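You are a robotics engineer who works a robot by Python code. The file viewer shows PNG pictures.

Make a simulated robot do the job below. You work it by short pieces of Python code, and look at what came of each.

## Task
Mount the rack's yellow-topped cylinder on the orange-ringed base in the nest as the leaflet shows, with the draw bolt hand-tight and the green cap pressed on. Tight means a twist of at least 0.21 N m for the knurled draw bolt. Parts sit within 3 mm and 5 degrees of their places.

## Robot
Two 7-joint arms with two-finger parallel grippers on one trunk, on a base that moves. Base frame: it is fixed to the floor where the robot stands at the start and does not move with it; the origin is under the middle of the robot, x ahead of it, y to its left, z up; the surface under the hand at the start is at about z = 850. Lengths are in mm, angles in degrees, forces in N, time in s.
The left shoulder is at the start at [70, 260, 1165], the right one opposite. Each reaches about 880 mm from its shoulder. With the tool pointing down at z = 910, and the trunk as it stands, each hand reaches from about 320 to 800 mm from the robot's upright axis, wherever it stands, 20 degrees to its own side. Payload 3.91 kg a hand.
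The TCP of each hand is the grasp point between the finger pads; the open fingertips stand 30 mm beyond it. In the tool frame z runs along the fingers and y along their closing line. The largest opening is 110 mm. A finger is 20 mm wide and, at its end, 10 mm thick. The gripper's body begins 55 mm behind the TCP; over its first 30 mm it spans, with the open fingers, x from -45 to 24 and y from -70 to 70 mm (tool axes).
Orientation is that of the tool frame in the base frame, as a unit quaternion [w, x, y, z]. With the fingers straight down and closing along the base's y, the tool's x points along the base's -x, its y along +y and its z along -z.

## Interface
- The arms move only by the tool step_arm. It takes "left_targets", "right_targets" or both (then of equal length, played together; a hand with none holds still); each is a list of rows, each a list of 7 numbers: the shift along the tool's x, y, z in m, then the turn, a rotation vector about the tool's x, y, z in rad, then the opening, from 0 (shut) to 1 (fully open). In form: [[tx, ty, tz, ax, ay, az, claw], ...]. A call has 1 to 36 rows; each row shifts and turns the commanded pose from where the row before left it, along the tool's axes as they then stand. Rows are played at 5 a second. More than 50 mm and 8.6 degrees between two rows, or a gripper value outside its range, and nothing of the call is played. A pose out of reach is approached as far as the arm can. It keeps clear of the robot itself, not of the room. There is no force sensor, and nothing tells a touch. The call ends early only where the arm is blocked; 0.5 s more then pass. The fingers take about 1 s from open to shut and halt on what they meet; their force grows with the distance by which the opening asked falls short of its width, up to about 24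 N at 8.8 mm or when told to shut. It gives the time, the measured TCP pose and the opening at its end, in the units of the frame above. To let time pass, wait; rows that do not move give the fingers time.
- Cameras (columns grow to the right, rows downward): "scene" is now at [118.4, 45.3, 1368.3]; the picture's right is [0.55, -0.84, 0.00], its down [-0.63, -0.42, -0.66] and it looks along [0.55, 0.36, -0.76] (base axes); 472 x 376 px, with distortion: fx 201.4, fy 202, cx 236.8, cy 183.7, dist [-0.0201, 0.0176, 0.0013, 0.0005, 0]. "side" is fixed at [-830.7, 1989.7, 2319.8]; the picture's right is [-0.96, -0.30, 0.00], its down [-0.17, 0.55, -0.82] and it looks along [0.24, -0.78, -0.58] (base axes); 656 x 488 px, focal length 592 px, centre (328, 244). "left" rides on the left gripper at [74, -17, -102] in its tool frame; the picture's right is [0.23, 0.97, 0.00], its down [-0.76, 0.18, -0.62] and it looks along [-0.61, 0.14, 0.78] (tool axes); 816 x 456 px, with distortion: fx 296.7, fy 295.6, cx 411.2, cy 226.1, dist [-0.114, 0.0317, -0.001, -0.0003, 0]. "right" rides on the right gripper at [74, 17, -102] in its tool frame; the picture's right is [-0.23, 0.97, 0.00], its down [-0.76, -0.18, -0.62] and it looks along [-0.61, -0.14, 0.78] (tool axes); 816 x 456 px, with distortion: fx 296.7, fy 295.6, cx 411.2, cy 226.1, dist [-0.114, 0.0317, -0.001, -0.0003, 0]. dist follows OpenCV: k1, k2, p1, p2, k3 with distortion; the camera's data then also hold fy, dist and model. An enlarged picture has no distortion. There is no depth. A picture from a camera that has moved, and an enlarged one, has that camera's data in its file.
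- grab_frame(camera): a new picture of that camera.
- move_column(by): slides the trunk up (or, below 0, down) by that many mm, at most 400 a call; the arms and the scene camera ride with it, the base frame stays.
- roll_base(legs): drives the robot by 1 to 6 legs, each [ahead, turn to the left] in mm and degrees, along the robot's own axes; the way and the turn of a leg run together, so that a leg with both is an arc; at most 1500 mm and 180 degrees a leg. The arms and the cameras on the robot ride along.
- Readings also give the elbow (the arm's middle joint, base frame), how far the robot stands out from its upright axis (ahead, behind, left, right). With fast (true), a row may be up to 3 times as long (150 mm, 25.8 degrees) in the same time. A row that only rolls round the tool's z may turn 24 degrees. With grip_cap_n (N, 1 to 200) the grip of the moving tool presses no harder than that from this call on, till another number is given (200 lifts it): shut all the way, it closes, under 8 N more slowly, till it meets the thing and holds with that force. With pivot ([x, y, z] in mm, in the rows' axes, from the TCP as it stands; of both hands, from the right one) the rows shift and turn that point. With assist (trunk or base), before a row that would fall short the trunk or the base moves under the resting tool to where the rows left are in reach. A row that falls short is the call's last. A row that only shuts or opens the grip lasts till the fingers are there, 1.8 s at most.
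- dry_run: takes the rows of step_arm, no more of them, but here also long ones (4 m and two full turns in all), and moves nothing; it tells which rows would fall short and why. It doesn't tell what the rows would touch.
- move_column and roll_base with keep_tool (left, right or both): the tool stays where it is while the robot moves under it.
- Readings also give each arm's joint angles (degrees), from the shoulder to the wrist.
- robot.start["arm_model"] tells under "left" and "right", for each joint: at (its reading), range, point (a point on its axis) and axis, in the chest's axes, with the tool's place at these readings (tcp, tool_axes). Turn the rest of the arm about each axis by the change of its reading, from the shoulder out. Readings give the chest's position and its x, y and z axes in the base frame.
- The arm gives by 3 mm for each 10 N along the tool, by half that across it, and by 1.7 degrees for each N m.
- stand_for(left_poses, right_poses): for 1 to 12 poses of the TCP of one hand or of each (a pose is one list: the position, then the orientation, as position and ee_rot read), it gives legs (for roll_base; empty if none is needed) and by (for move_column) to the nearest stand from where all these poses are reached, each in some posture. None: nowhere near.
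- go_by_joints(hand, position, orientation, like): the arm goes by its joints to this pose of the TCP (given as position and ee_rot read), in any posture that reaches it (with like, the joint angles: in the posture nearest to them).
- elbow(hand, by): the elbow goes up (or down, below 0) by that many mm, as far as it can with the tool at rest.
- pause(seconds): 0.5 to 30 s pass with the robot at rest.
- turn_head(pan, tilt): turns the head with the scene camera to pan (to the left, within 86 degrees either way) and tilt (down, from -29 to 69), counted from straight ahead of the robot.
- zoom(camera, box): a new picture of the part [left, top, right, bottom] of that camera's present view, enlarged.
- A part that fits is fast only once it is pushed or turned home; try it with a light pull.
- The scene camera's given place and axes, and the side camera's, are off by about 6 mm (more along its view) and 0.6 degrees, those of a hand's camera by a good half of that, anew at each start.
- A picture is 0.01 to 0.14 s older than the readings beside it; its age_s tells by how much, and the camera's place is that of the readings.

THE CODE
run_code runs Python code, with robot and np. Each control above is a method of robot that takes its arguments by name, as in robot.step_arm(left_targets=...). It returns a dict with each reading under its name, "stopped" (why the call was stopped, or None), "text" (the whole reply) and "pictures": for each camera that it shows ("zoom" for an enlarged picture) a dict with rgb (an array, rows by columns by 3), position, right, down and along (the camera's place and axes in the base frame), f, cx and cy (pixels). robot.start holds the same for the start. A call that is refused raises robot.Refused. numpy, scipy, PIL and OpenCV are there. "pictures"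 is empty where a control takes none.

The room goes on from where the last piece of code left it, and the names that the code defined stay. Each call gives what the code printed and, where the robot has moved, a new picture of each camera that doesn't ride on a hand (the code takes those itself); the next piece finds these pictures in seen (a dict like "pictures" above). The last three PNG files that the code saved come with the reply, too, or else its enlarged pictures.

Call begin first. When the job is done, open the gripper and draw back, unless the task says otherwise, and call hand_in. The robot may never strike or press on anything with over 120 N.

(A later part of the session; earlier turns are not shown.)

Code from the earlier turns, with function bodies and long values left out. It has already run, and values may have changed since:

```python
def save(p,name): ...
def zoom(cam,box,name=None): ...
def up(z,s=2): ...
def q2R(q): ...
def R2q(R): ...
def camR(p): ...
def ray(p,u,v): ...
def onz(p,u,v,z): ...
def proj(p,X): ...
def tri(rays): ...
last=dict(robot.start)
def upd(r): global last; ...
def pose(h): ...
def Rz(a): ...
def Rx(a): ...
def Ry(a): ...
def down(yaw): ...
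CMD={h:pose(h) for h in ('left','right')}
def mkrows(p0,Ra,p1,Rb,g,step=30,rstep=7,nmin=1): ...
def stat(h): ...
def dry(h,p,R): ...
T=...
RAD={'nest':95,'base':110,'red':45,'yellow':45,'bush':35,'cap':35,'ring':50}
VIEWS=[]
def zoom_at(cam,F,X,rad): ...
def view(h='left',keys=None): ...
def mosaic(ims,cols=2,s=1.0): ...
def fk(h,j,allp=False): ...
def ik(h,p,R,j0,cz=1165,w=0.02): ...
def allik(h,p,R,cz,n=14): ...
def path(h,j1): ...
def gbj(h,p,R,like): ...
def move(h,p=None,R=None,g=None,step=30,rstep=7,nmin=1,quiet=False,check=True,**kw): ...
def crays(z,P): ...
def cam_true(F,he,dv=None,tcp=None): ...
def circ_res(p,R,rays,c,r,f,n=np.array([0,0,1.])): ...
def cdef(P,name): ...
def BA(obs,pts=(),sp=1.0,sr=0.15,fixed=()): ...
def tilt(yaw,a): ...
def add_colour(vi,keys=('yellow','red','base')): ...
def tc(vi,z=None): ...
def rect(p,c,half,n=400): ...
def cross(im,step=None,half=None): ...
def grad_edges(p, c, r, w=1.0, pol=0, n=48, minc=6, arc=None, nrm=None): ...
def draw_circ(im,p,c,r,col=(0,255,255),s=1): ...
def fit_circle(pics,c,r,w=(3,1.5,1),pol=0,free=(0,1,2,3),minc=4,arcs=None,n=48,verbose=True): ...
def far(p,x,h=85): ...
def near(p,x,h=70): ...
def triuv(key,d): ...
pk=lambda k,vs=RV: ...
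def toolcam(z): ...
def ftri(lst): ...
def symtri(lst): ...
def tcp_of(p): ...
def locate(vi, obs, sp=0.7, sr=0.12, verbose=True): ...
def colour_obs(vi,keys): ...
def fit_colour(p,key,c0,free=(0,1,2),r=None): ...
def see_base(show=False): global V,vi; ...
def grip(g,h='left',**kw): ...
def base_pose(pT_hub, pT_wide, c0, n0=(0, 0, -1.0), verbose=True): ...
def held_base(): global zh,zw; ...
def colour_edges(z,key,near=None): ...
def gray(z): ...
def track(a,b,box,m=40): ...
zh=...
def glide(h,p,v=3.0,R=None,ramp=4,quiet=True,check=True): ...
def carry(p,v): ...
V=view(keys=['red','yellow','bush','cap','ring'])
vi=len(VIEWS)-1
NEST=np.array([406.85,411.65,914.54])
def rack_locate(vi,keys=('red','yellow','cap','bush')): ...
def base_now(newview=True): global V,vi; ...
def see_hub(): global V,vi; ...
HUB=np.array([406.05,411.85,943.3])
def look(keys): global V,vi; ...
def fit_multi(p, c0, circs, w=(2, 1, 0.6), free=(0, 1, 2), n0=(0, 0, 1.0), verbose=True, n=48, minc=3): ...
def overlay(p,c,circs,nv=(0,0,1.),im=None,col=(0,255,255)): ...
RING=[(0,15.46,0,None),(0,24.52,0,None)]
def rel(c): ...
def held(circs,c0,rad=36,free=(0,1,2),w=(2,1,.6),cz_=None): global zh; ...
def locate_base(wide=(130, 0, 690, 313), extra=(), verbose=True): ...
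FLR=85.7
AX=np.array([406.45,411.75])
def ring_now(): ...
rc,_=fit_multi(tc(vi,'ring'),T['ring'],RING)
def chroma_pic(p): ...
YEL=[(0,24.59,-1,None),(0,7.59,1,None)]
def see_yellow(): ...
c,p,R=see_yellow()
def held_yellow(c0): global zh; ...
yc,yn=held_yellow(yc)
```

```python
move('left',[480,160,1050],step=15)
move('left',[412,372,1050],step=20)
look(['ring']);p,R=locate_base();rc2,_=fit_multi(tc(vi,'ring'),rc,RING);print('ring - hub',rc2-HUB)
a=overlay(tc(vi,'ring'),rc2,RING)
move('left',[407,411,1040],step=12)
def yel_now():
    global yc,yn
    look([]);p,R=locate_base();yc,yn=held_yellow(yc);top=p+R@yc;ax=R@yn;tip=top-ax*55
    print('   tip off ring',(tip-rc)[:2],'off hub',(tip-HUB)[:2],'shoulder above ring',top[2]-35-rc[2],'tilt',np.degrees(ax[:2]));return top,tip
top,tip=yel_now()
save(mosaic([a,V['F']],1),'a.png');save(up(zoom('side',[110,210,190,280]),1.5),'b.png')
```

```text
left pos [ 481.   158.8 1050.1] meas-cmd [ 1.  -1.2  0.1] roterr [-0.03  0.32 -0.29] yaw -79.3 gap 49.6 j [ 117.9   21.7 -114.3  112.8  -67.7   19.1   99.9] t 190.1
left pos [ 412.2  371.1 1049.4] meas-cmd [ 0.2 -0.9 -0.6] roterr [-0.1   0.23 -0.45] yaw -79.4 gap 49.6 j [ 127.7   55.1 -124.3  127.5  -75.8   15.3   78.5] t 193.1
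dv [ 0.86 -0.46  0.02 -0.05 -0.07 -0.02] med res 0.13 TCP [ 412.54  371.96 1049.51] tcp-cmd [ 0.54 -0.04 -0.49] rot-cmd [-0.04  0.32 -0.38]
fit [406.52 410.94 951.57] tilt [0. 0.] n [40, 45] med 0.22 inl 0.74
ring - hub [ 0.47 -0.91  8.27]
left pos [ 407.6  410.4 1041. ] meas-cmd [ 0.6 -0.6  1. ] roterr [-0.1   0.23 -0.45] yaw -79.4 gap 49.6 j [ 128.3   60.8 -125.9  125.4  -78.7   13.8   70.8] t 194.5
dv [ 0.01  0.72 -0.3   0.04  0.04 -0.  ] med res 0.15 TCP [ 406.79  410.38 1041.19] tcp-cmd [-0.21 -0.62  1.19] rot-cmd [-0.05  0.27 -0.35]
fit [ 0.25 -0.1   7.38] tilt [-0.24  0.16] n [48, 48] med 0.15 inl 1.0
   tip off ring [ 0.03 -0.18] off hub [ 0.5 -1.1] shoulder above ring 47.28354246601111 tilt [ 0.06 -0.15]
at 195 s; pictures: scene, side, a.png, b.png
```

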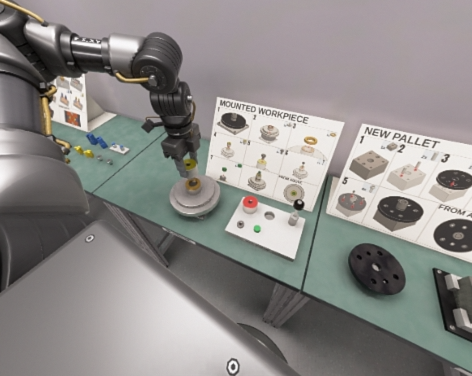

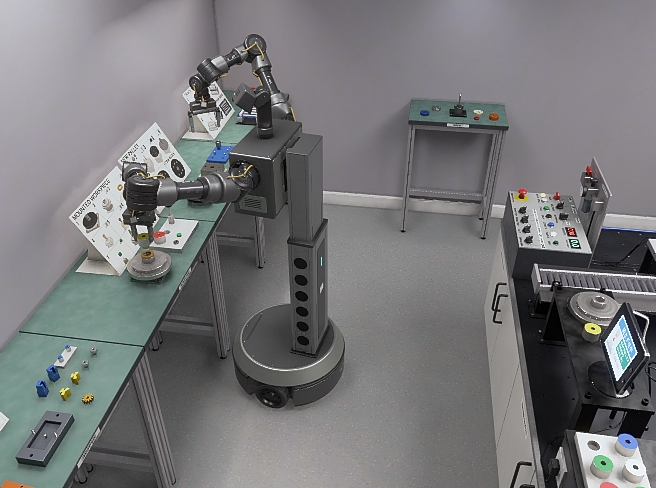

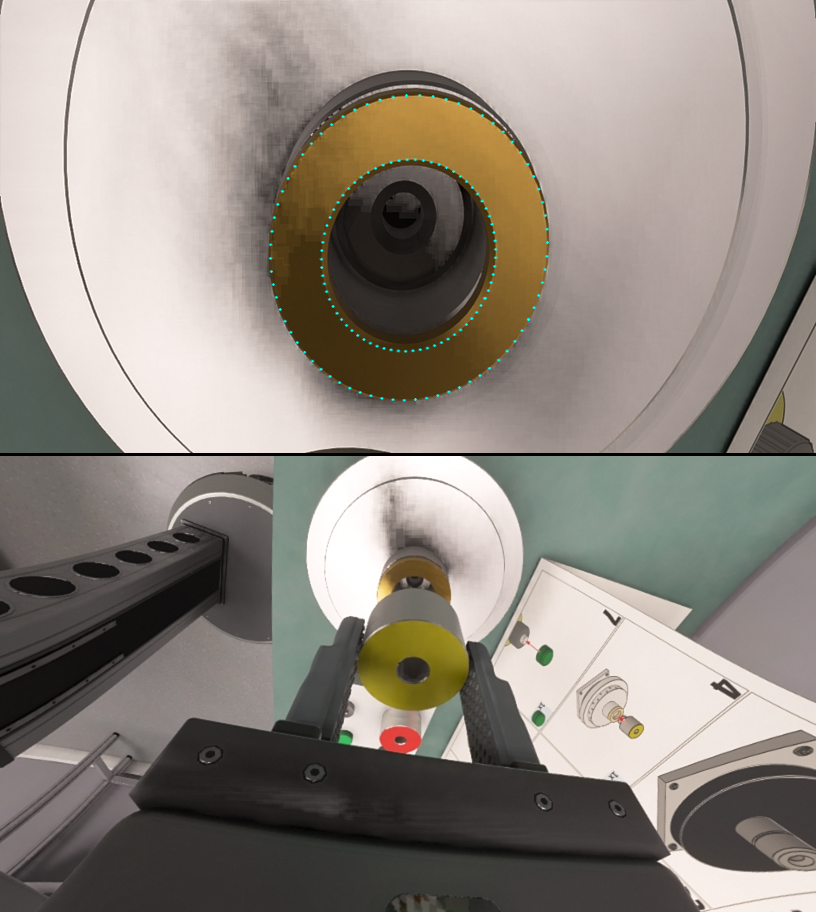

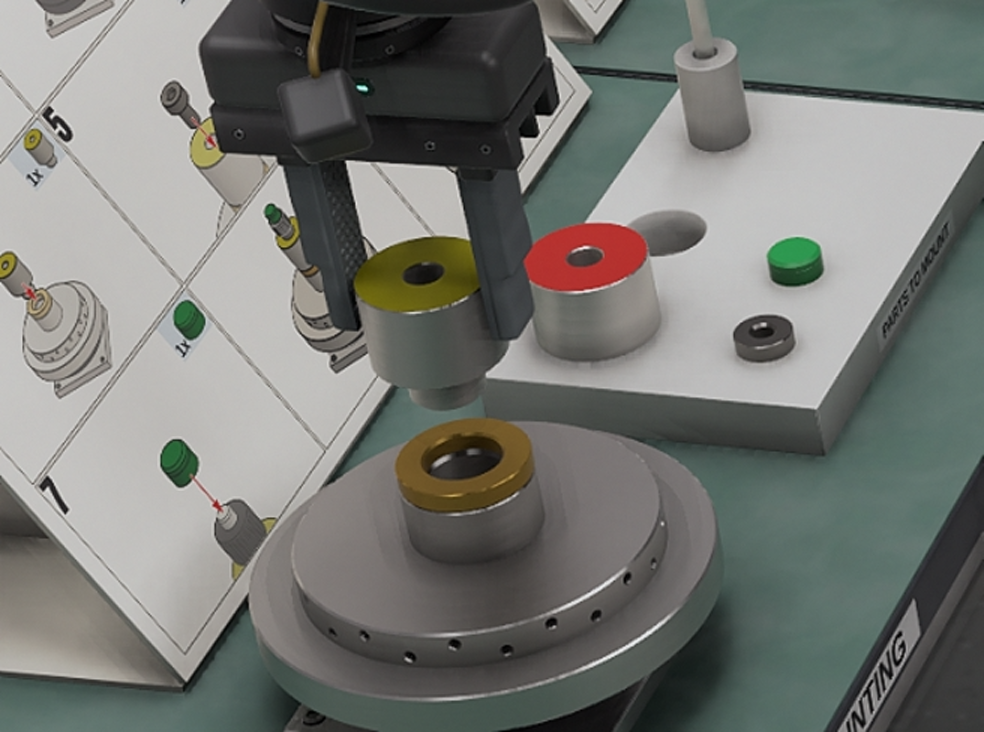

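```python
for gapz,tgt,v in ((25,rc[:2],3),(15,(rc[:2]+AX)/2,1.5),(8,AX,1.2),(2,AX,1.2)):
    e=tgt-tip[:2];assert np.linalg.norm(e)<2
    glide('left',CMD['left'][0]+[*(0.7*e),rc[2]+35+gapz-top[2]],v)
    top,tip=yel_now()
    if top[2]-35-rc[2]>gapz+2.5 or yc[2]<6.5: print('held up');break
save(up(zoom('side',[110,210,190,280]),1.5),'b.png')
```

```text
dv [ 0.47  0.44  0.75  0.    0.01 -0.  ] med res 0.16 TCP [ 407.07  409.97 1019.21] tcp-cmd [ 0.09 -1.15  1.49] rot-cmd [-0.03  0.37 -0.39]
fit [ 0.27 -0.11  7.35] tilt [-0.25  0.11] n [48, 48] med 0.12 inl 1.0
   tip off ring [ 0.2  -0.61] off hub [ 0.67 -1.52] shoulder above ring 25.32846504823533 tilt [ 0.14 -0.12]
dv [ 0.44 -0.16  1.18 -0.04  0.03 -0.  ] med res 0.17 TCP [ 407.7   410.56 1008.85] tcp-cmd [ 0.88 -1.27  1.46] rot-cmd [ 0.01  0.35 -0.31]
fit [ 0.22 -0.1   7.4 ] tilt [-0.19 -0.04] n [48, 48] med 0.12 inl 1.0
   tip off ring [ 0.84 -0.16] off hub [ 1.31 -1.07] shoulder above ring 14.921371043362797 tilt [ 0.16 -0.01]
dv [ 0.66  1.19  0.26  0.05  0.02 -0.  ] med res 0.18 TCP [ 407.06  412.44 1000.17] tcp-cmd [ 0.88 -0.08 -0.3 ] rot-cmd [-0.1   0.35 -0.34]
fit [ 0.22 -0.08  7.41] tilt [-0.22 -0.03] n [48, 48] med 0.12 inl 1.0
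   tip off ring [0.25 1.61] off hub [0.72 0.7 ] shoulder above ring 6.229418506622096 tilt [0.13 0.09]
dv [-0.17 -0.69 -0.66 -0.05  0.05  0.  ] med res 0.15 TCP [406.29 410.8  997.21] tcp-cmd [ 0.34 -1.16  0.97] rot-cmd [-0.02  0.41 -0.32]
fit [ 0.21 -0.08  7.42] tilt [-0.22 -0.05] n [48, 48] med 0.1 inl 1.0
   tip off ring [-0.58  0.03] off hub [-0.11 -0.88] shoulder above ring 3.2581313339264852 tilt [0.18 0.03]
at 203 s; pictures: scene, side, b.png
```

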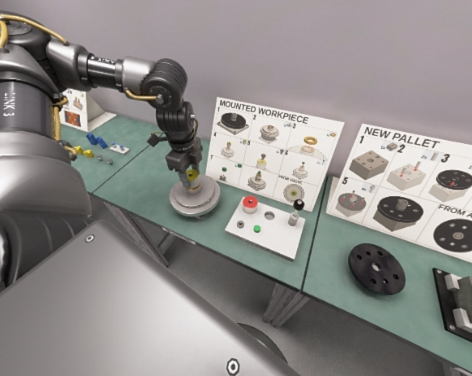

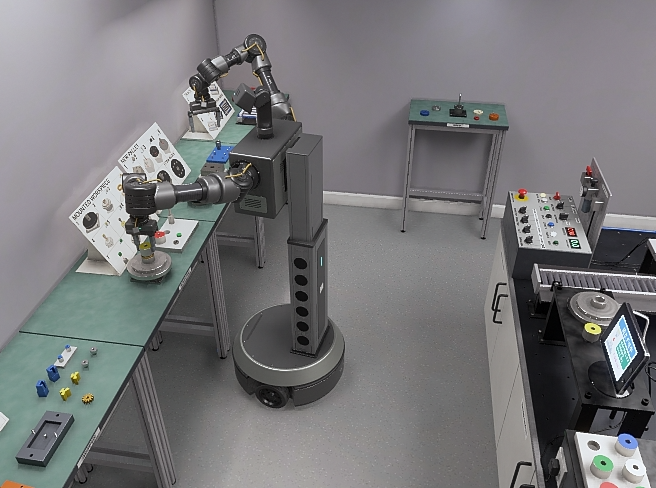

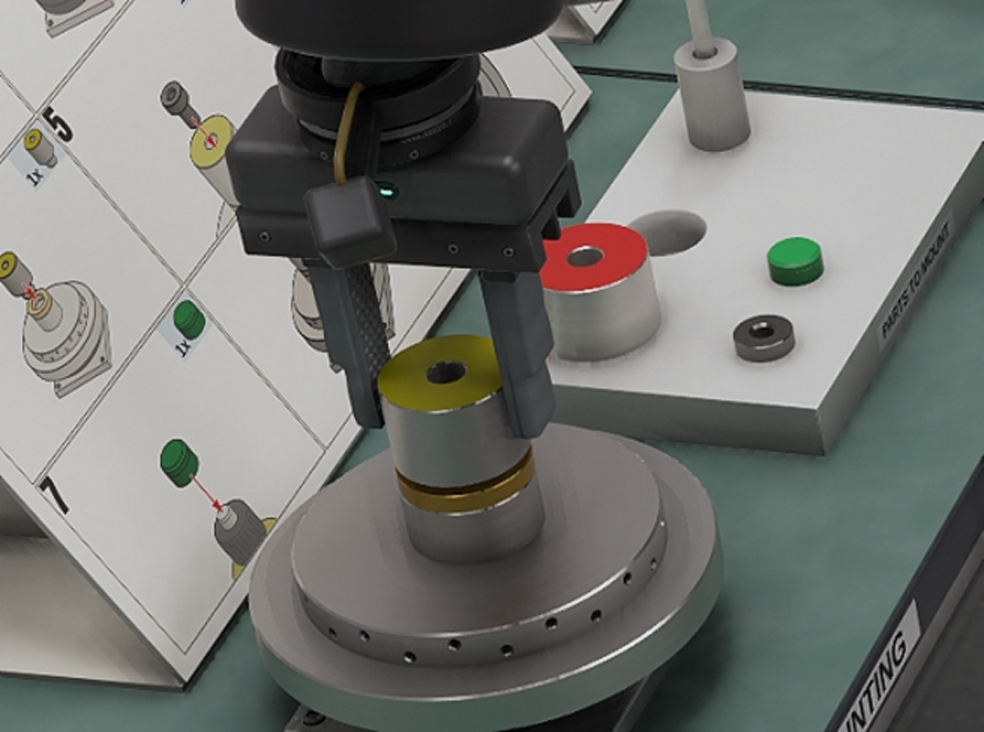

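```python
glide('left',CMD['left'][0]+[0.5,0.25,-2],1);top,tip=yel_now()
e=NEST[:2]-tip[:2];print(e)
glide('left',CMD['left'][0]+[*np.clip(0.4*e,-.4,.4),-2.5],1);top,tip=yel_now()
glide('left',CMD['left'][0]+[0,0,-1.5],1);top,tip=yel_now()
save(up(zoom('side',[110,210,190,280]),1.5),'b.png')
```

```text
dv [ 0.36 -0.22  1.26 -0.03  0.07 -0.  ] med res 0.26 TCP [407.31 411.49 994.74] tcp-cmd [ 0.86 -0.73  0.51] rot-cmd [-0.14  0.36 -0.37]
fit [ 0.23 -0.08  7.4 ] tilt [-0.22 -0.  ] n [48, 48] med 0.12 inl 1.0
   tip off ring [0.48 0.64] off hub [ 0.95 -0.27] shoulder above ring 0.8069957716711542 tilt [0.15 0.1 ]
[-0.15  0.07]
dv [ 0.7   0.55  0.89  0.01  0.06 -0.  ] med res 0.26 TCP [406.58 411.82 993.6 ] tcp-cmd [ 0.19 -0.42  1.87] rot-cmd [-0.01  0.25 -0.39]
fit [ 0.21 -0.08  7.42] tilt [-0.24 -0.02] n [48, 48] med 0.14 inl 1.0
   tip off ring [-0.11  1.1 ] off hub [0.37 0.18] shoulder above ring -0.3423886458714378 tilt [ 0.02 -0.02]
dv [ 0.75  0.58  0.87  0.01  0.05 -0.  ] med res 0.21 TCP [406.63 411.84 993.59] tcp-cmd [ 0.23 -0.41  3.35] rot-cmd [-0.01  0.25 -0.39]
fit [ 0.22 -0.08  7.41] tilt [-0.24 -0.02] n [48, 48] med 0.12 inl 1.0
   tip off ring [-0.06  1.11] off hub [0.42 0.2 ] shoulder above ring -0.34966057902545344 tilt [ 0.01 -0.01]
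at 206 s; pictures: scene, side, b.png
```

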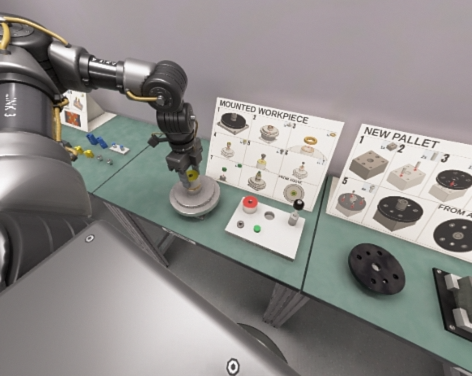

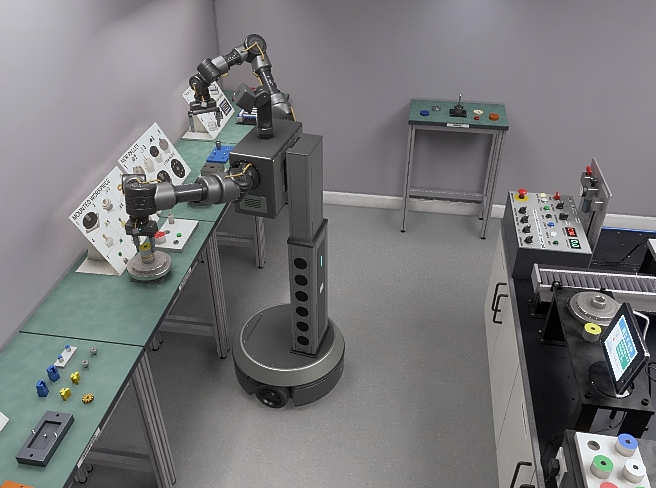

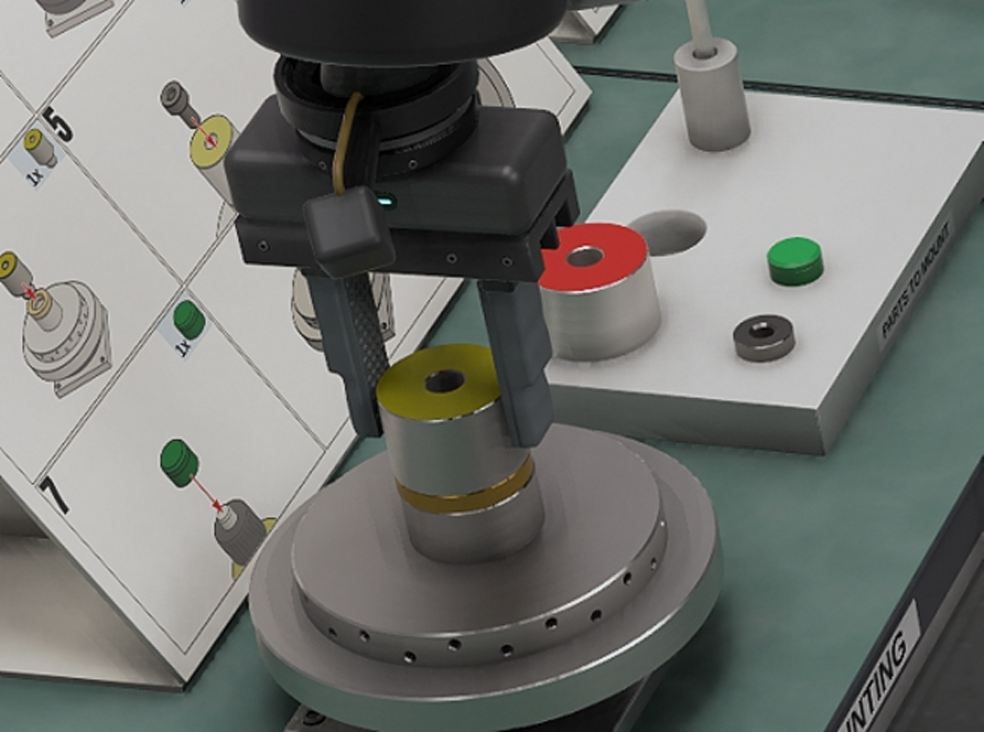

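```python
glide('left',CMD['left'][0]+[0,0,1.5],1)
grip(0.62);upd(robot.pause(seconds=0.5))
glide('left',CMD['left'][0]+[0,0,50],4)
T['yellow']=np.array([406.5,412,986.2])
look(['yellow']);p,R=locate_base();YT,_=fit_multi(chroma_pic(tc(vi,'yellow')),T['yellow'],YEL,w=(3,1,.6),free=(0,1,2,3,4));print('yellow - hub',YT-HUB,'yellow - pin',YT-NEST)
a=overlay(tc(vi,'yellow'),YT,YEL)
move('left',[398,221,1045],g=0.33,step=25)
move('left',[398,221,945],step=20)
BUSH=[(0,5.57,0,None),(0,11.52,0,None)]
T['bush']=np.array([398.14,220.38,882.6]);RAD['bush']=22
def see(key,circs,w=(2.5,1,.6)):
    look([key]);c,_=fit_multi(tc(vi,key),T[key],circs,w=w);p,R=rel(c);return c,p,R
c,p,R=see('bush',BUSH)
save(mosaic([a,V['F'],overlay(tc(vi,'bush'),c,BUSH)],2),'a.png')
```

```text
gap 68.6
dv [ 1.32 -0.3   0.82 -0.04 -0.08  0.  ] med res 0.16 TCP [ 407.52  412.21 1042.39] tcp-cmd [ 1.13 -0.04  0.65] rot-cmd [-0.05  0.18 -0.36]
fit [406.46 412.01 986.03] tilt [0.08 0.09] n [48, 48] med 0.09 inl 1.0
yellow - hub [ 0.41  0.16 42.73] yellow - pin [-0.39  0.36 71.49]
left pos [ 397.1  221.6 1043. ] meas-cmd [-0.9  0.6 -2. ] roterr [-0.1   0.23 -0.45] yaw -79.4 gap 37.1 j [ 121.    32.9 -115.2  134.6  -66.7   13.5  109.3] t 214.6
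left pos [397.3 221.4 943.8] meas-cmd [-0.7  0.4 -1.2] roterr [-0.03  0.32 -0.45] yaw -79.4 gap 37.1 j [ 107.9   30.6 -121.8  131.7  -63.1   -2.4  106.8] t 216.0
fit [397.07 220.25 882.59] tilt [0. 0.] n [48, 48] med 0.07 inl 1.0
TCP [396.5  221.23 943.45] tcp-cmd [-1.5   0.23 -1.55] in tool [-1.19  0.72 60.86]
at 216 s; pictures: scene, side, a.png
```

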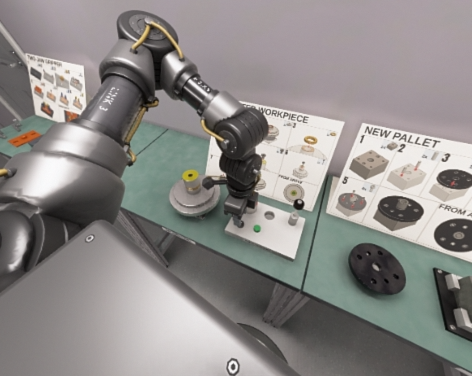

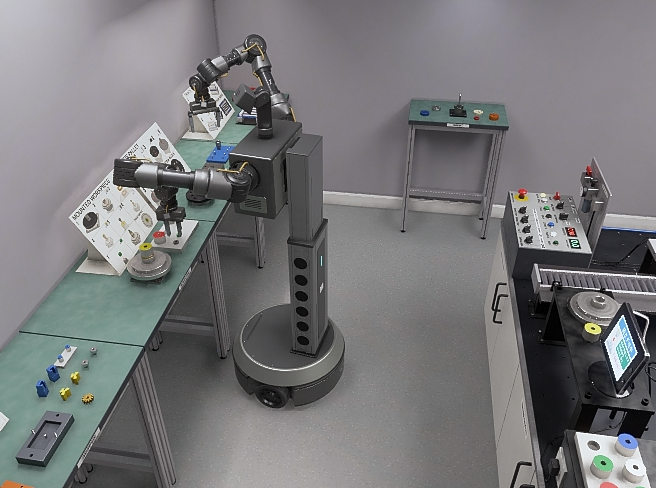

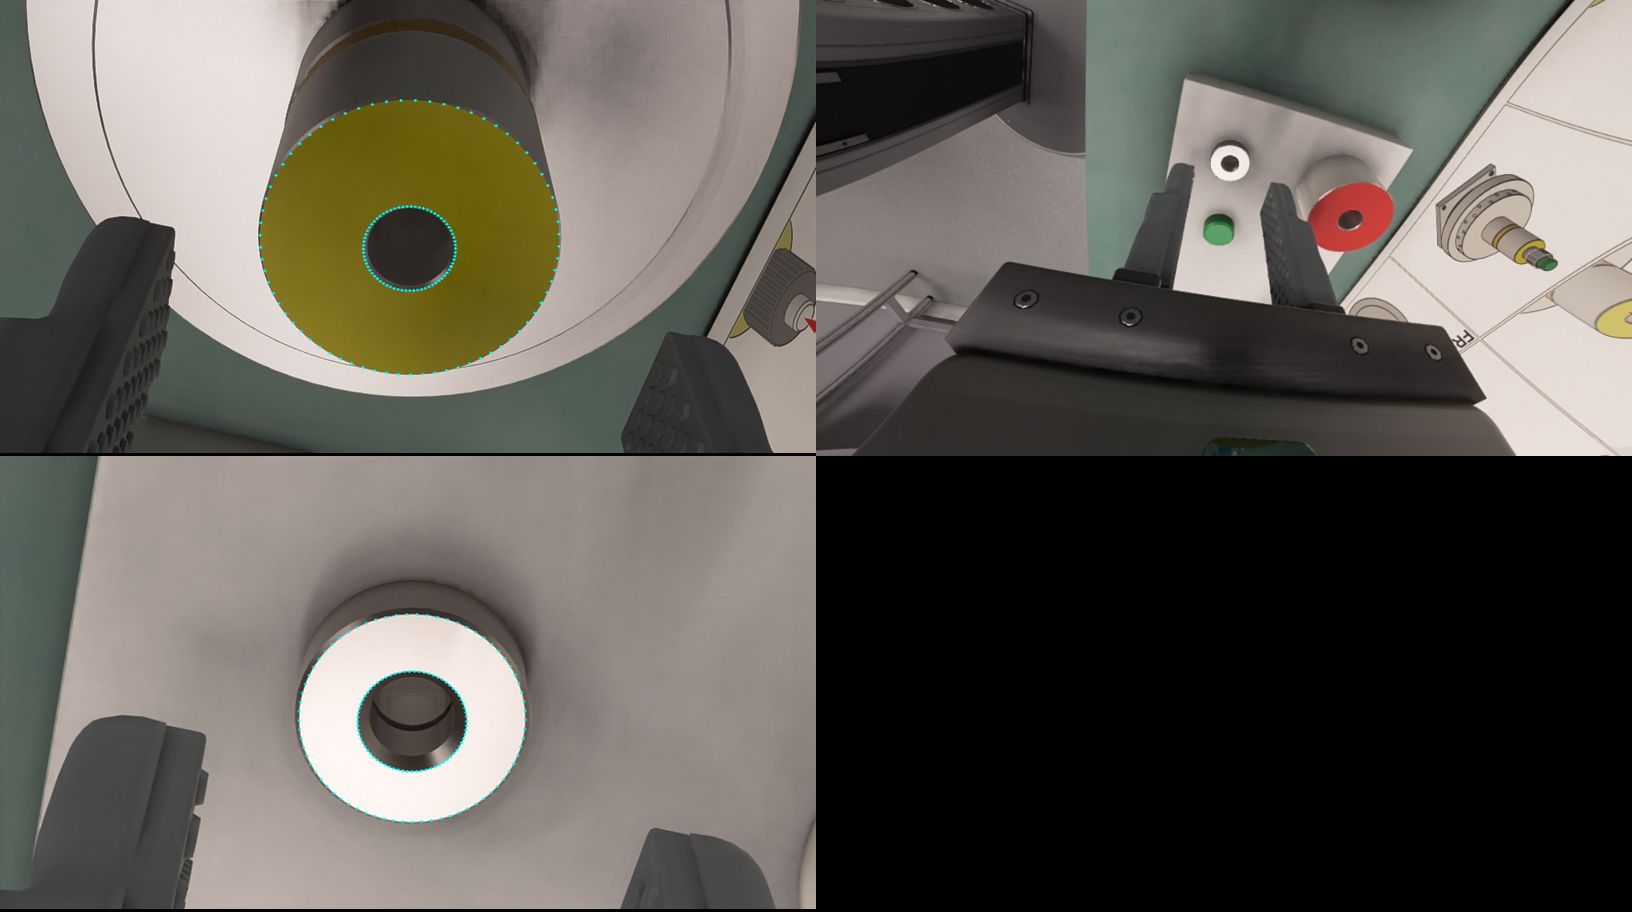

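```python
def approach(key,circs,zs,v=(4,2,1.2,1)):
    global c,p,R
    for zt,vv in zip(zs,v):
        e=(c-p)[:2];assert np.linalg.norm(e)<5
        glide('left',CMD['left'][0]+[*(0.6*e),c[2]-p[2]+zt],vv);c,p,R=see(key,circs)
approach('bush',BUSH,(33,25,22.2))
save(mosaic([V['F'],overlay(tc(vi,'bush'),c,BUSH)],1),'a.png')
```

```text
fit [397.53 220.24 882.34] tilt [0. 0.] n [48, 48] med 0.06 inl 1.0
TCP [396.13 219.43 917.64] tcp-cmd [-2.21 -0.99  0.5 ] in tool [ 0.52  1.75 35.29]
fit [397.39 219.98 882.26] tilt [0. 0.] n [48, 48] med 0.05 inl 1.0
TCP [397.95 219.64 907.34] tcp-cmd [-1.23 -1.26  0.49] in tool [ 0.42 -0.33 25.08]
fit [397.71 220.16 883.57] tilt [0. 0.] n [48, 46] med 0.05 inl 1.0
TCP [398.23 219.   906.28] tcp-cmd [-0.62 -2.11  2.32] in tool [ 1.25 -0.19 22.71]
at 222 s; pictures: scene, side, a.png
```

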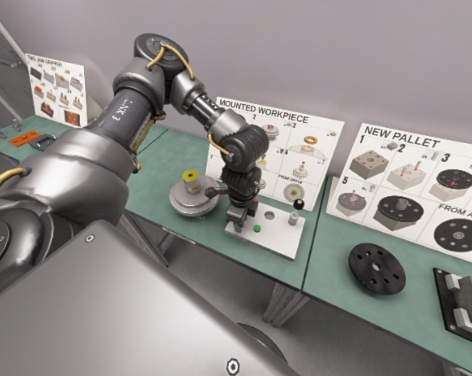

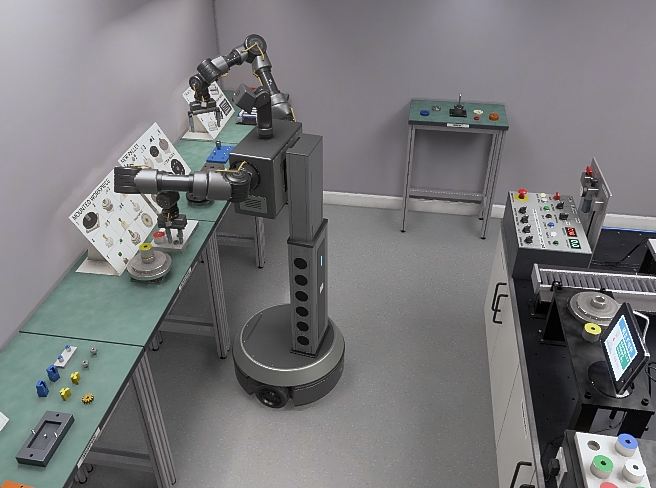

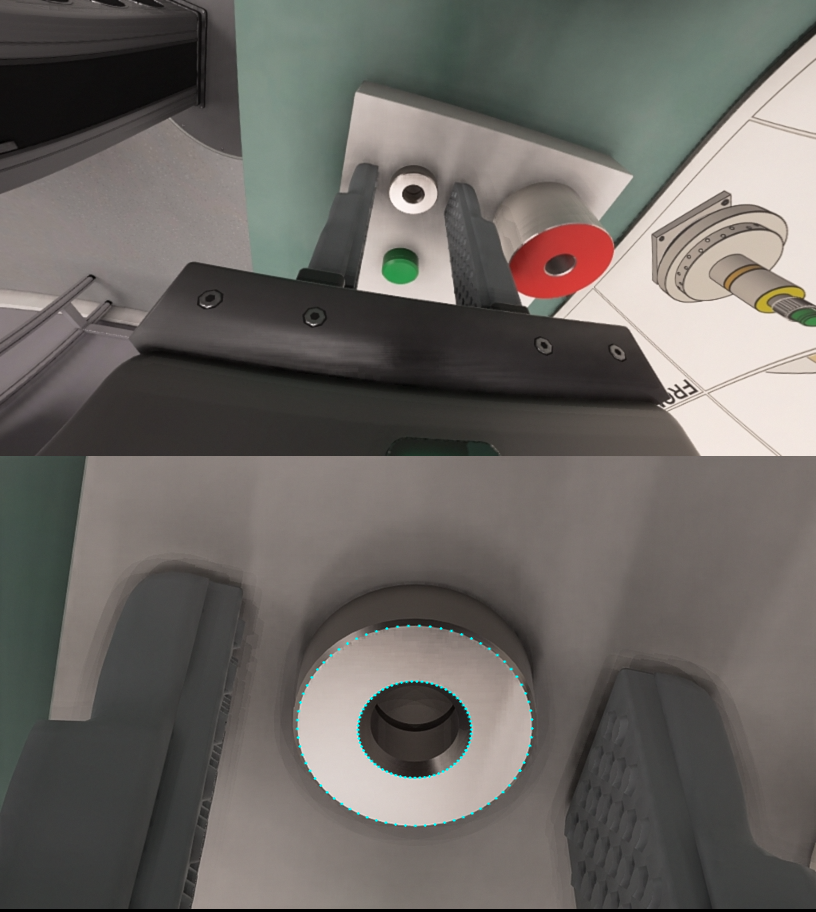

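```python
approach('bush',BUSH,(22.0,),v=(1,))
grip(0);upd(robot.pause(seconds=1));print(last['left_finger_gap'])
bc,bn=held(BUSH,R.T@(c-p),rad=22,free=(0,1,2,3,4))
glide('left',CMD['left'][0]+[0,0,10],1.5);bc,bn=held(BUSH,bc,rad=22,free=(0,1,2,3,4))
glide('left',CMD['left'][0]+[0,0,35],3,quiet=False);bc,bn=held(BUSH,bc,rad=22,free=(0,1,2,3,4))
save(overlay(zh,bc,BUSH+[(-7.9,12,0,None),(-26,6.7,0,None)],bn),'a.png');save(up(zoom('side',[135,200,195,245]),1.5),'b.png')
```

```text
fit [397.65 220.53 882.14] tilt [0. 0.] n [48, 47] med 0.05 inl 0.99
TCP [397.27 220.75 903.75] tcp-cmd [-1.26 -1.05  0.49] in tool [-0.29  0.41 21.61]
gap 23.0
23.0
fit [-0.77 -0.01 21.81] tilt [-0.44 -0.07] n [48, 44] med 0.05 inl 0.96
fit [-0.7  -0.03 21.71] tilt [-0.44 -0.14] n [48, 44] med 0.05 inl 0.98
left pos [397.4 220.1 947.1] meas-cmd [-1.13 -1.7  -1.16] roterr [-0.1   0.23 -0.45] yaw -79.4 gap 23.0 j [ 108.3   30.4 -121.4  131.8  -63.3   -2.   107.1] t 230.1
fit [-0.87  0.01 21.97] tilt [-0.32 -0.29] n [48, 46] med 0.11 inl 0.99
at 230 s; pictures: scene, side, a.png, b.png
```

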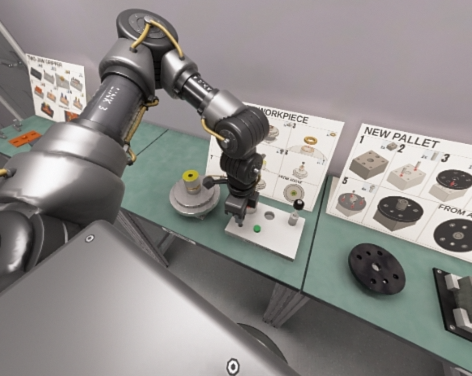

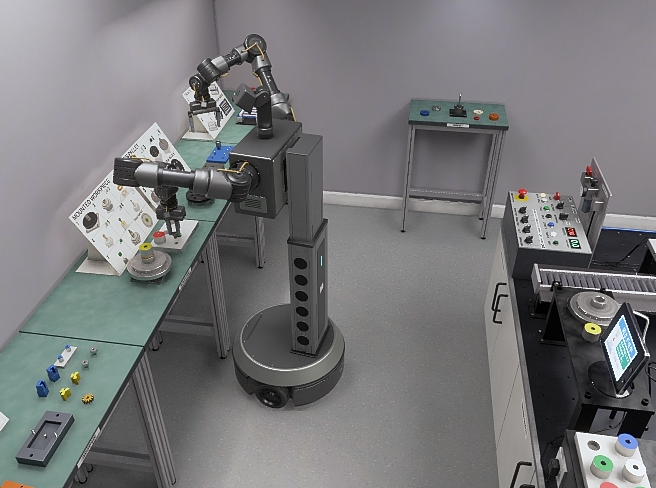

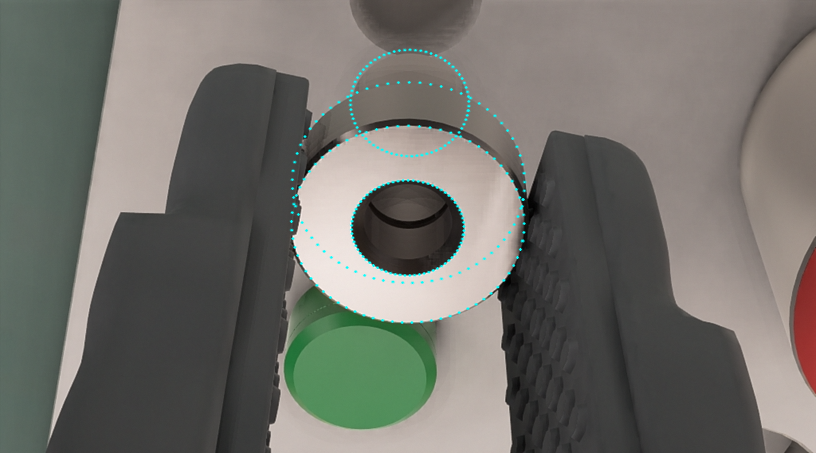

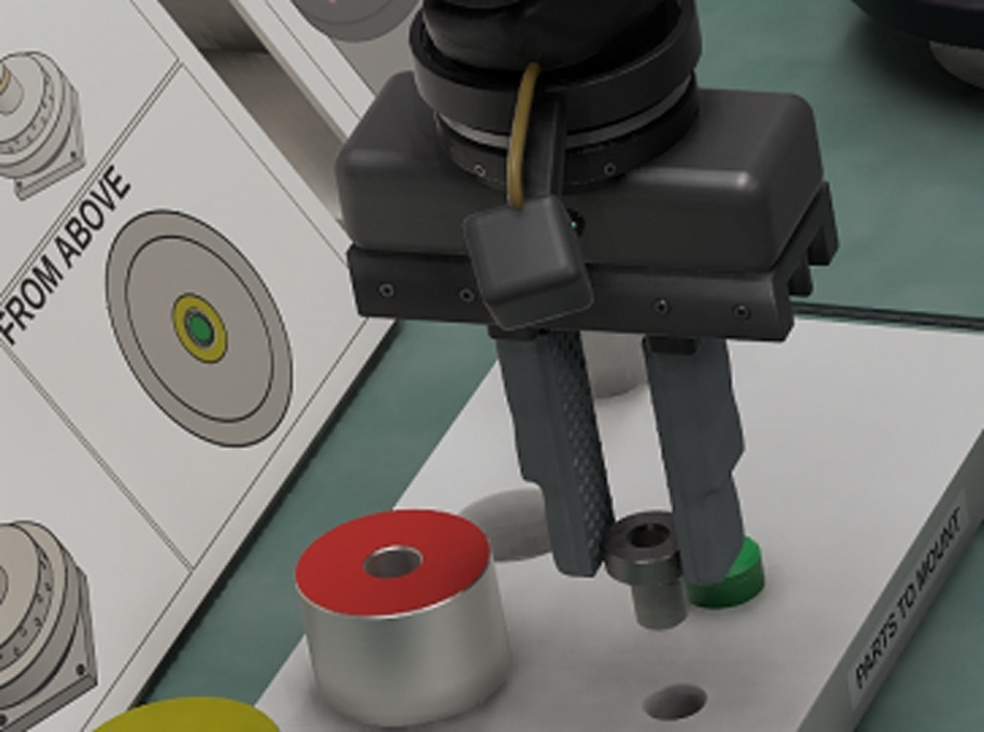

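```python
move('left',[398,221,1070],step=20)
move('left',[407,412,1070],step=25)
move('left',[407,412,1050],step=10)
def locate_stack(verbose=True,flange=True):
    # camera from the yellow top (outer rim) and the base flange
    V['Z']['wide']=zoom('left',[130,0,690,313])
    for w in (3,1.2,.6):
        ob=[]
        p=tc(vi,'wide');cc=HUB+[0,0,-39.1]
        if flange: ob.append((p,grad_edges(p,cc,FLR,w=w,pol=-1,n=90,minc=8),cc,FLR))
        p=chroma_pic(tc(vi,'yellow'));ob.append((p,grad_edges(p,YT,24.59,w=w,pol=-1,n=90,minc=8),YT,24.59))
        pp,R=locate(vi,ob,verbose=verbose and w<1)
    return pp,R
def bush_now():
    global bc,bn
    look(['yellow']);p,R=locate_stack();bc,bn=held(BUSH,bc,rad=22,free=(0,1,2,3,4));top=p+R@bc;ax=R@bn;tip=top-ax*26
    print('   tip off hole',(tip-YT)[:2],'top off',(top-YT)[:2],'flange above',top[2]-7.9-YT[2],'tilt',np.degrees(ax[:2]));return top,tip
top,tip=bush_now()
save(mosaic([overlay(tc(vi,'yellow'),YT,YEL),overlay(zh,bc,BUSH+[(-26,6.7,0,None)],bn)],1),'a.png')
```

```text
left pos [ 397.2  219.9 1071. ] meas-cmd [-0.8 -1.1  1. ] roterr [-0.1   0.23 -0.45] yaw -79.4 gap 23.0 j [ 125.    33.2 -113.9  134.4  -67.1   18.3  109.3] t 232.0
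left pos [ 407.5  408.9 1069.7] meas-cmd [ 0.5 -3.1 -0.3] roterr [-0.1   0.23 -0.45] yaw -79.4 gap 23.0 j [ 136.1   58.7 -130.5  125.1  -77.9   18.7   70.8] t 234.1
left pos [ 406.9  410.  1051.4] meas-cmd [-0.1 -2.   1.4] roterr [-0.1   0.23 -0.45] yaw -79.4 gap 23.0 j [ 133.3   59.3 -130.8  125.4  -76.5   15.8   70.9] t 235.0
dv [ 0.23 -0.31  0.22  0.02 -0.09 -0.  ] med res 0.15 TCP [ 407.09  410.06 1051.49] tcp-cmd [ 0.09 -1.94  1.49] rot-cmd [-0.06  0.16 -0.34]
fit [-0.81 -0.02 21.87] tilt [-0.43 -0.09] n [48, 45] med 0.07 inl 0.98
   tip off hole [ 0.83 -2.8 ] top off [ 0.7  -2.76] flange above 35.69633508240179 tilt [-0.28  0.07]
at 235 s; pictures: scene, side, a.png
```

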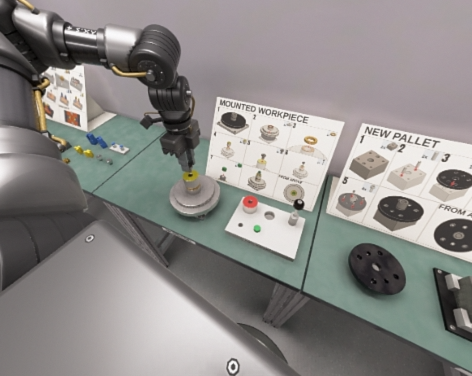

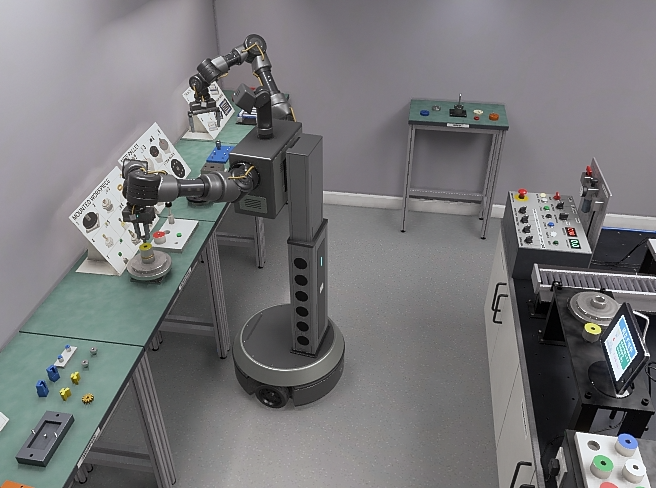

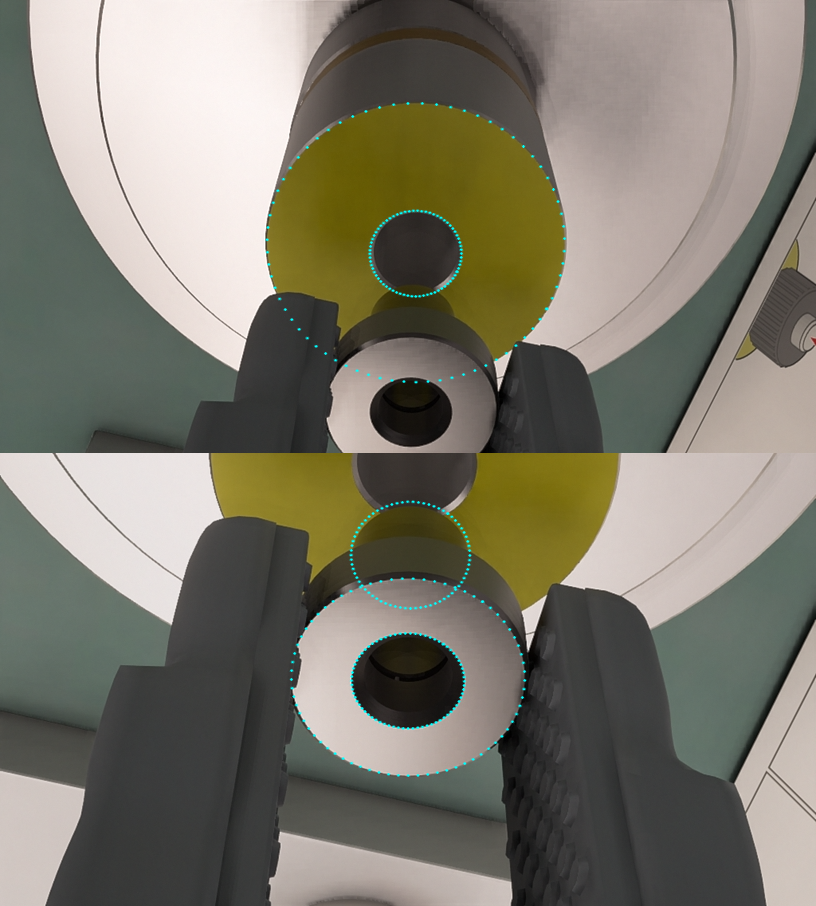

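```python
e=(YT-tip)[:2]
glide('left',CMD['left'][0]+[*(0.8*e),YT[2]+7.9+23-top[2]],2);top,tip=bush_now()
for it in range(5):
    e=(YT-tip)[:2];dz=YT[2]+7.9+20.5-top[2]
    if np.linalg.norm(e)<0.35 and dz>-1.2: break
    glide('left',CMD['left'][0]+[*(0.6*e),min(0,0.7*dz)],1);top,tip=bush_now()
save(overlay(zh,bc,BUSH,bn),'a.png')
```

```text
dv [ 0.27  0.47  0.55  0.   -0.12  0.  ] med res 0.16 TCP [ 407.15  412.33 1037.25] tcp-cmd [ 0.81 -1.91 -0.06] rot-cmd [-0.06  0.2  -0.46]
fit [-0.83 -0.01 21.91] tilt [-0.4  -0.13] n [48, 46] med 0.06 inl 0.98
   tip off hole [ 0.86 -0.56] top off [ 0.76 -0.51] flange above 21.401524674303573 tilt [-0.21  0.11]
dv [-1.52  0.2   0.49 -0.11  0.03 -0.  ] med res 0.15 TCP [ 407.03  413.19 1036.87] tcp-cmd [ 1.2  -1.38  0.2 ] rot-cmd [-0.06  0.15 -0.36]
fit [-0.71 -0.04 21.73] tilt [-0.4  -0.06] n [48, 46] med 0.07 inl 0.97
   tip off hole [0.72 0.43] top off [0.61 0.45] flange above 21.213810964040817 tilt [-0.25  0.05]
dv [ 0.32  0.23 -0.43  0.06 -0.02  0.  ] med res 0.17 TCP [ 406.28  412.48 1036.12] tcp-cmd [ 0.9  -1.84 -0.05] rot-cmd [-0.05  0.14 -0.3 ]
fit [-0.81 -0.01 21.86] tilt [-0.38 -0.11] n [48, 47] med 0.04 inl 0.97
   tip off hole [ 0.02 -0.39] top off [-0.09 -0.34] flange above 20.326626488189504 tilt [-0.25  0.09]
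dv [-0.03 -0.89 -0.72 -0.02 -0.05 -0.  ] med res 0.17 TCP [ 405.56  413.61 1036.04] tcp-cmd [ 0.19 -0.94 -0.13] rot-cmd [-0.08  0.14 -0.39]
fit [-0.79 -0.01 21.85] tilt [-0.43 -0.07] n [48, 46] med 0.04 inl 0.97
   tip off hole [-0.68  0.77] top off [-0.81  0.8 ] flange above 20.25838646007503 tilt [-0.29  0.06]
dv [-0.53  0.07 -0.41 -0.02 -0.09 -0.  ] med res 0.16 TCP [ 406.22  413.11 1035.51] tcp-cmd [ 0.43 -0.98 -0.66] rot-cmd [-0.07  0.17 -0.32]
fit [-0.82 -0.01 21.9 ] tilt [-0.43 -0.08] n [48, 46] med 0.05 inl 0.98
   tip off hole [-0.04  0.24] top off [-0.16  0.27] flange above 19.683907243887916 tilt [-0.27  0.07]
at 241 s; pictures: scene, side, a.png
```

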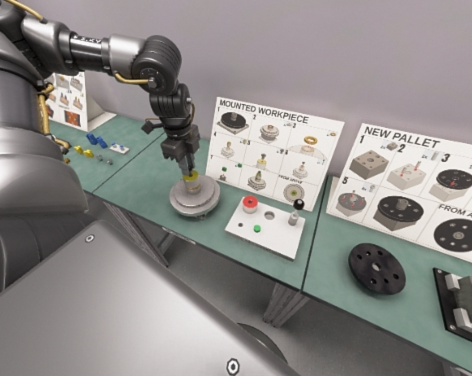

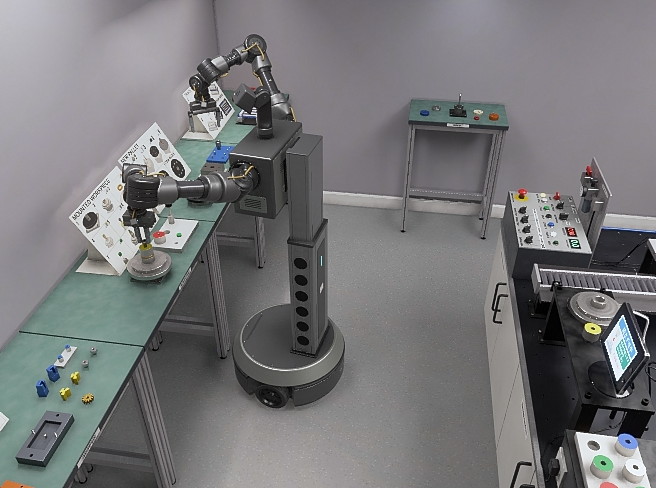

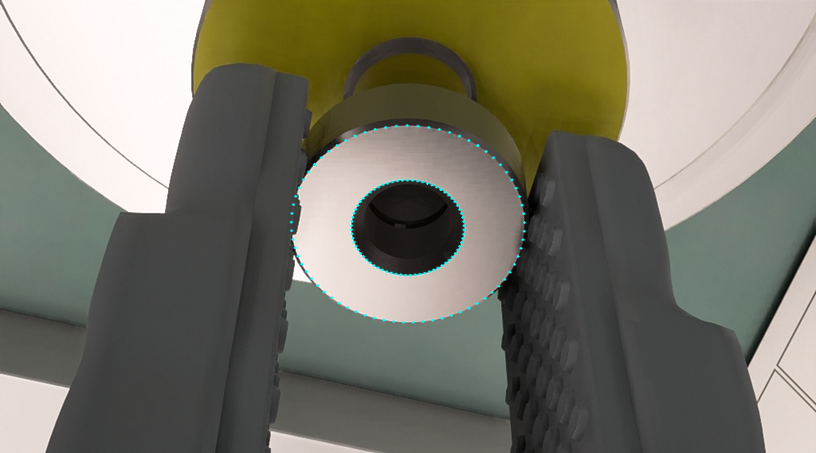

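```python
for gapz in (16.5,12,6,1.5):
    e=(YT-tip)[:2]
    glide('left',CMD['left'][0]+[*(0.3*e),YT[2]+7.9+gapz-top[2]],1);top,tip=bush_now()
    if top[2]-7.9-YT[2]>gapz+1.8 or bc[2]<21 or np.hypot(*bn[:2])>0.04: print('held up');break
save(overlay(zh,bc,BUSH,bn),'a.png')
```

```text
dv [ 0.1  -1.4   0.72 -0.06  0.05  0.  ] med res 0.19 TCP [ 407.01  413.01 1033.44] tcp-cmd [ 1.22 -1.01  0.46] rot-cmd [-0.05  0.16 -0.4 ]
fit [-0.81 -0.01 21.89] tilt [-0.39 -0.1 ] n [48, 46] med 0.05 inl 0.97
   tip off hole [0.74 0.15] top off [0.63 0.18] flange above 17.629905745184715 tilt [-0.23  0.07]
dv [-0.11  0.37  0.05  0.04 -0.31  0.  ] med res 0.19 TCP [ 406.2   412.23 1028.68] tcp-cmd [ 0.63 -1.74  1.32] rot-cmd [ 0.05 -0.04 -0.33]
fit [-0.81 -0.01 21.89] tilt [-0.38 -0.12] n [48, 47] med 0.07 inl 0.93
   tip off hole [ 0.1  -0.55] top off [-0.09 -0.55] flange above 12.857515626130066 tilt [-0.43 -0.  ]
dv [-1.71 -0.83  0.74  0.14 -0.26 -0.  ] med res 0.22 TCP [ 406.2   413.23 1021.58] tcp-cmd [ 0.66 -0.91  1.08] rot-cmd [ 0.08  0.01 -0.43]
fit [-0.73 -0.03 21.75] tilt [-0.52 -0.14] n [48, 46] med 0.07 inl 0.99
   tip off hole [0.09 0.55] top off [-0.15  0.53] flange above 5.900140635665252 tilt [-0.53 -0.04]
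dv [ 0.17  0.17 -0.07  0.21 -0.22 -0.  ] med res 0.21 TCP [ 406.46  413.24 1016.58] tcp-cmd [ 0.95 -0.73  0.48] rot-cmd [ 0.08 -0.02 -0.38]
fit [-0.79 -0.02 21.83] tilt [-0.49 -0.16] n [48, 45] med 0.06 inl 1.0
   tip off hole [0.39 0.49] top off [0.14 0.48] flange above 0.8186496752541643 tilt [-0.53 -0.01]
at 249 s; pictures: scene, side, a.png
```

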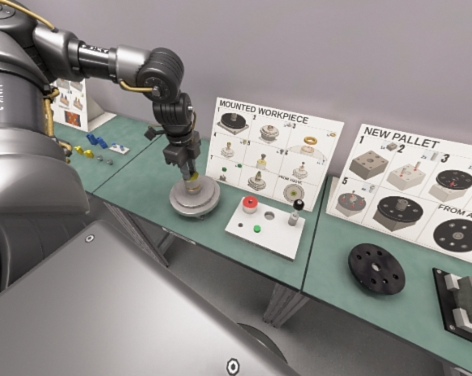

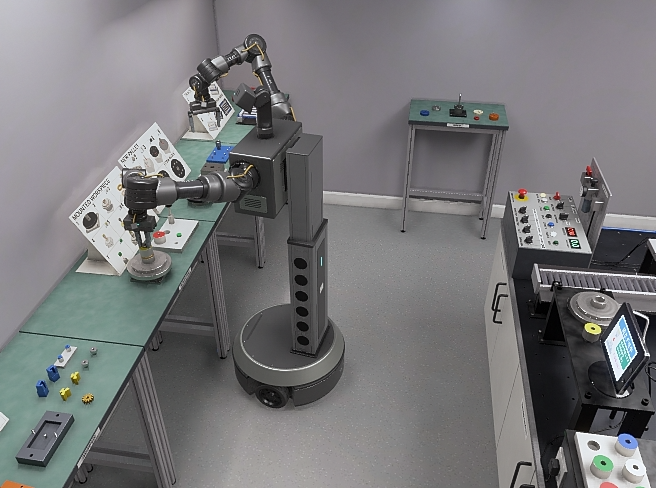

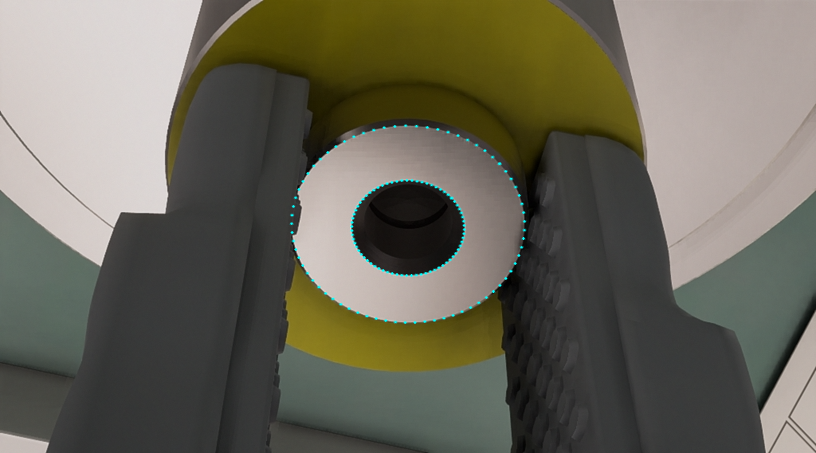

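```python
glide('left',CMD['left'][0]+[0.1,-0.4,-0.7],1);top,tip=bush_now()
grip(0.36);upd(robot.pause(seconds=0.5))
glide('left',CMD['left'][0]+[0,0,40],4)
T['bush']=YT+[0,0,7.9]
def survey():
    global YT,BT
    look(['yellow','bush']);p,R=locate_base()
    YT,_=fit_multi(chroma_pic(tc(vi,'yellow')),YT,[YEL[0]],w=(3,1,.6),free=(0,1,2));BT,_=fit_multi(tc(vi,'bush'),T['bush'],BUSH)
    print('yellow-pin',YT-NEST,'bush-pin',BT-NEST)
survey();a=overlay(tc(vi,'yellow'),BT,BUSH)
move('left',[407,412,1060],down(-10));survey()
save(mosaic([a,overlay(tc(vi,'yellow'),BT,BUSH)],1),'a.png')
```

```text
dv [-1.17  0.42 -0.73 -0.16 -0.39  0.  ] med res 0.29 TCP [ 406.47  412.23 1015.75] tcp-cmd [ 0.85 -1.34  0.35] rot-cmd [-0.1  -0.09 -0.36]
fit [-0.83 -0.   21.91] tilt [-0.45 -0.18] n [48, 46] med 0.08 inl 0.97
   tip off hole [ 0.45 -0.72] top off [ 0.2  -0.63] flange above -0.0872775871862359 tilt [-0.57  0.19]
gap 40.0
dv [ 0.25 -0.45 -0.85 -0.01 -0.    0.  ] med res 0.14 TCP [ 407.54  413.62 1055.31] tcp-cmd [ 1.92  0.04 -0.1 ] rot-cmd [-0.14  0.2  -0.38]
fit [407.28 411.92 986.  ] tilt [0. 0.] n [47] med 0.06 inl 1.0
fit [407.51 411.78 994.33] tilt [0. 0.] n [48, 32] med 0.11 inl 0.91
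yellow-pin [ 0.43  0.27 71.46] bush-pin [ 0.66  0.13 79.79]
left pos [ 407.6  410.3 1059.2] meas-cmd [ 0.6 -1.7 -0.8] roterr [ 0.    0.   -0.21] yaw -10.2 gap 40.0 j [ 132.7   60.  -128.5  125.1  -78.3   16.3  139.6] t 256.4
dv [-0.44 -0.21  0.75  0.01  0.03  0.  ] med res 0.09 TCP [ 407.94  411.23 1060.  ] tcp-cmd [ 0.94 -0.77  0.  ] rot-cmd [-0.14  0.06 -0.07]
fit [407.29 412.09 986.13] tilt [0. 0.] n [48] med 0.06 inl 1.0
fit [407.37 411.78 994.64] tilt [0. 0.] n [48, 45] med 0.2 inl 0.72
yellow-pin [ 0.44  0.44 71.59] bush-pin [ 0.52  0.13 80.1 ]
at 256 s; pictures: scene, side, a.png
```

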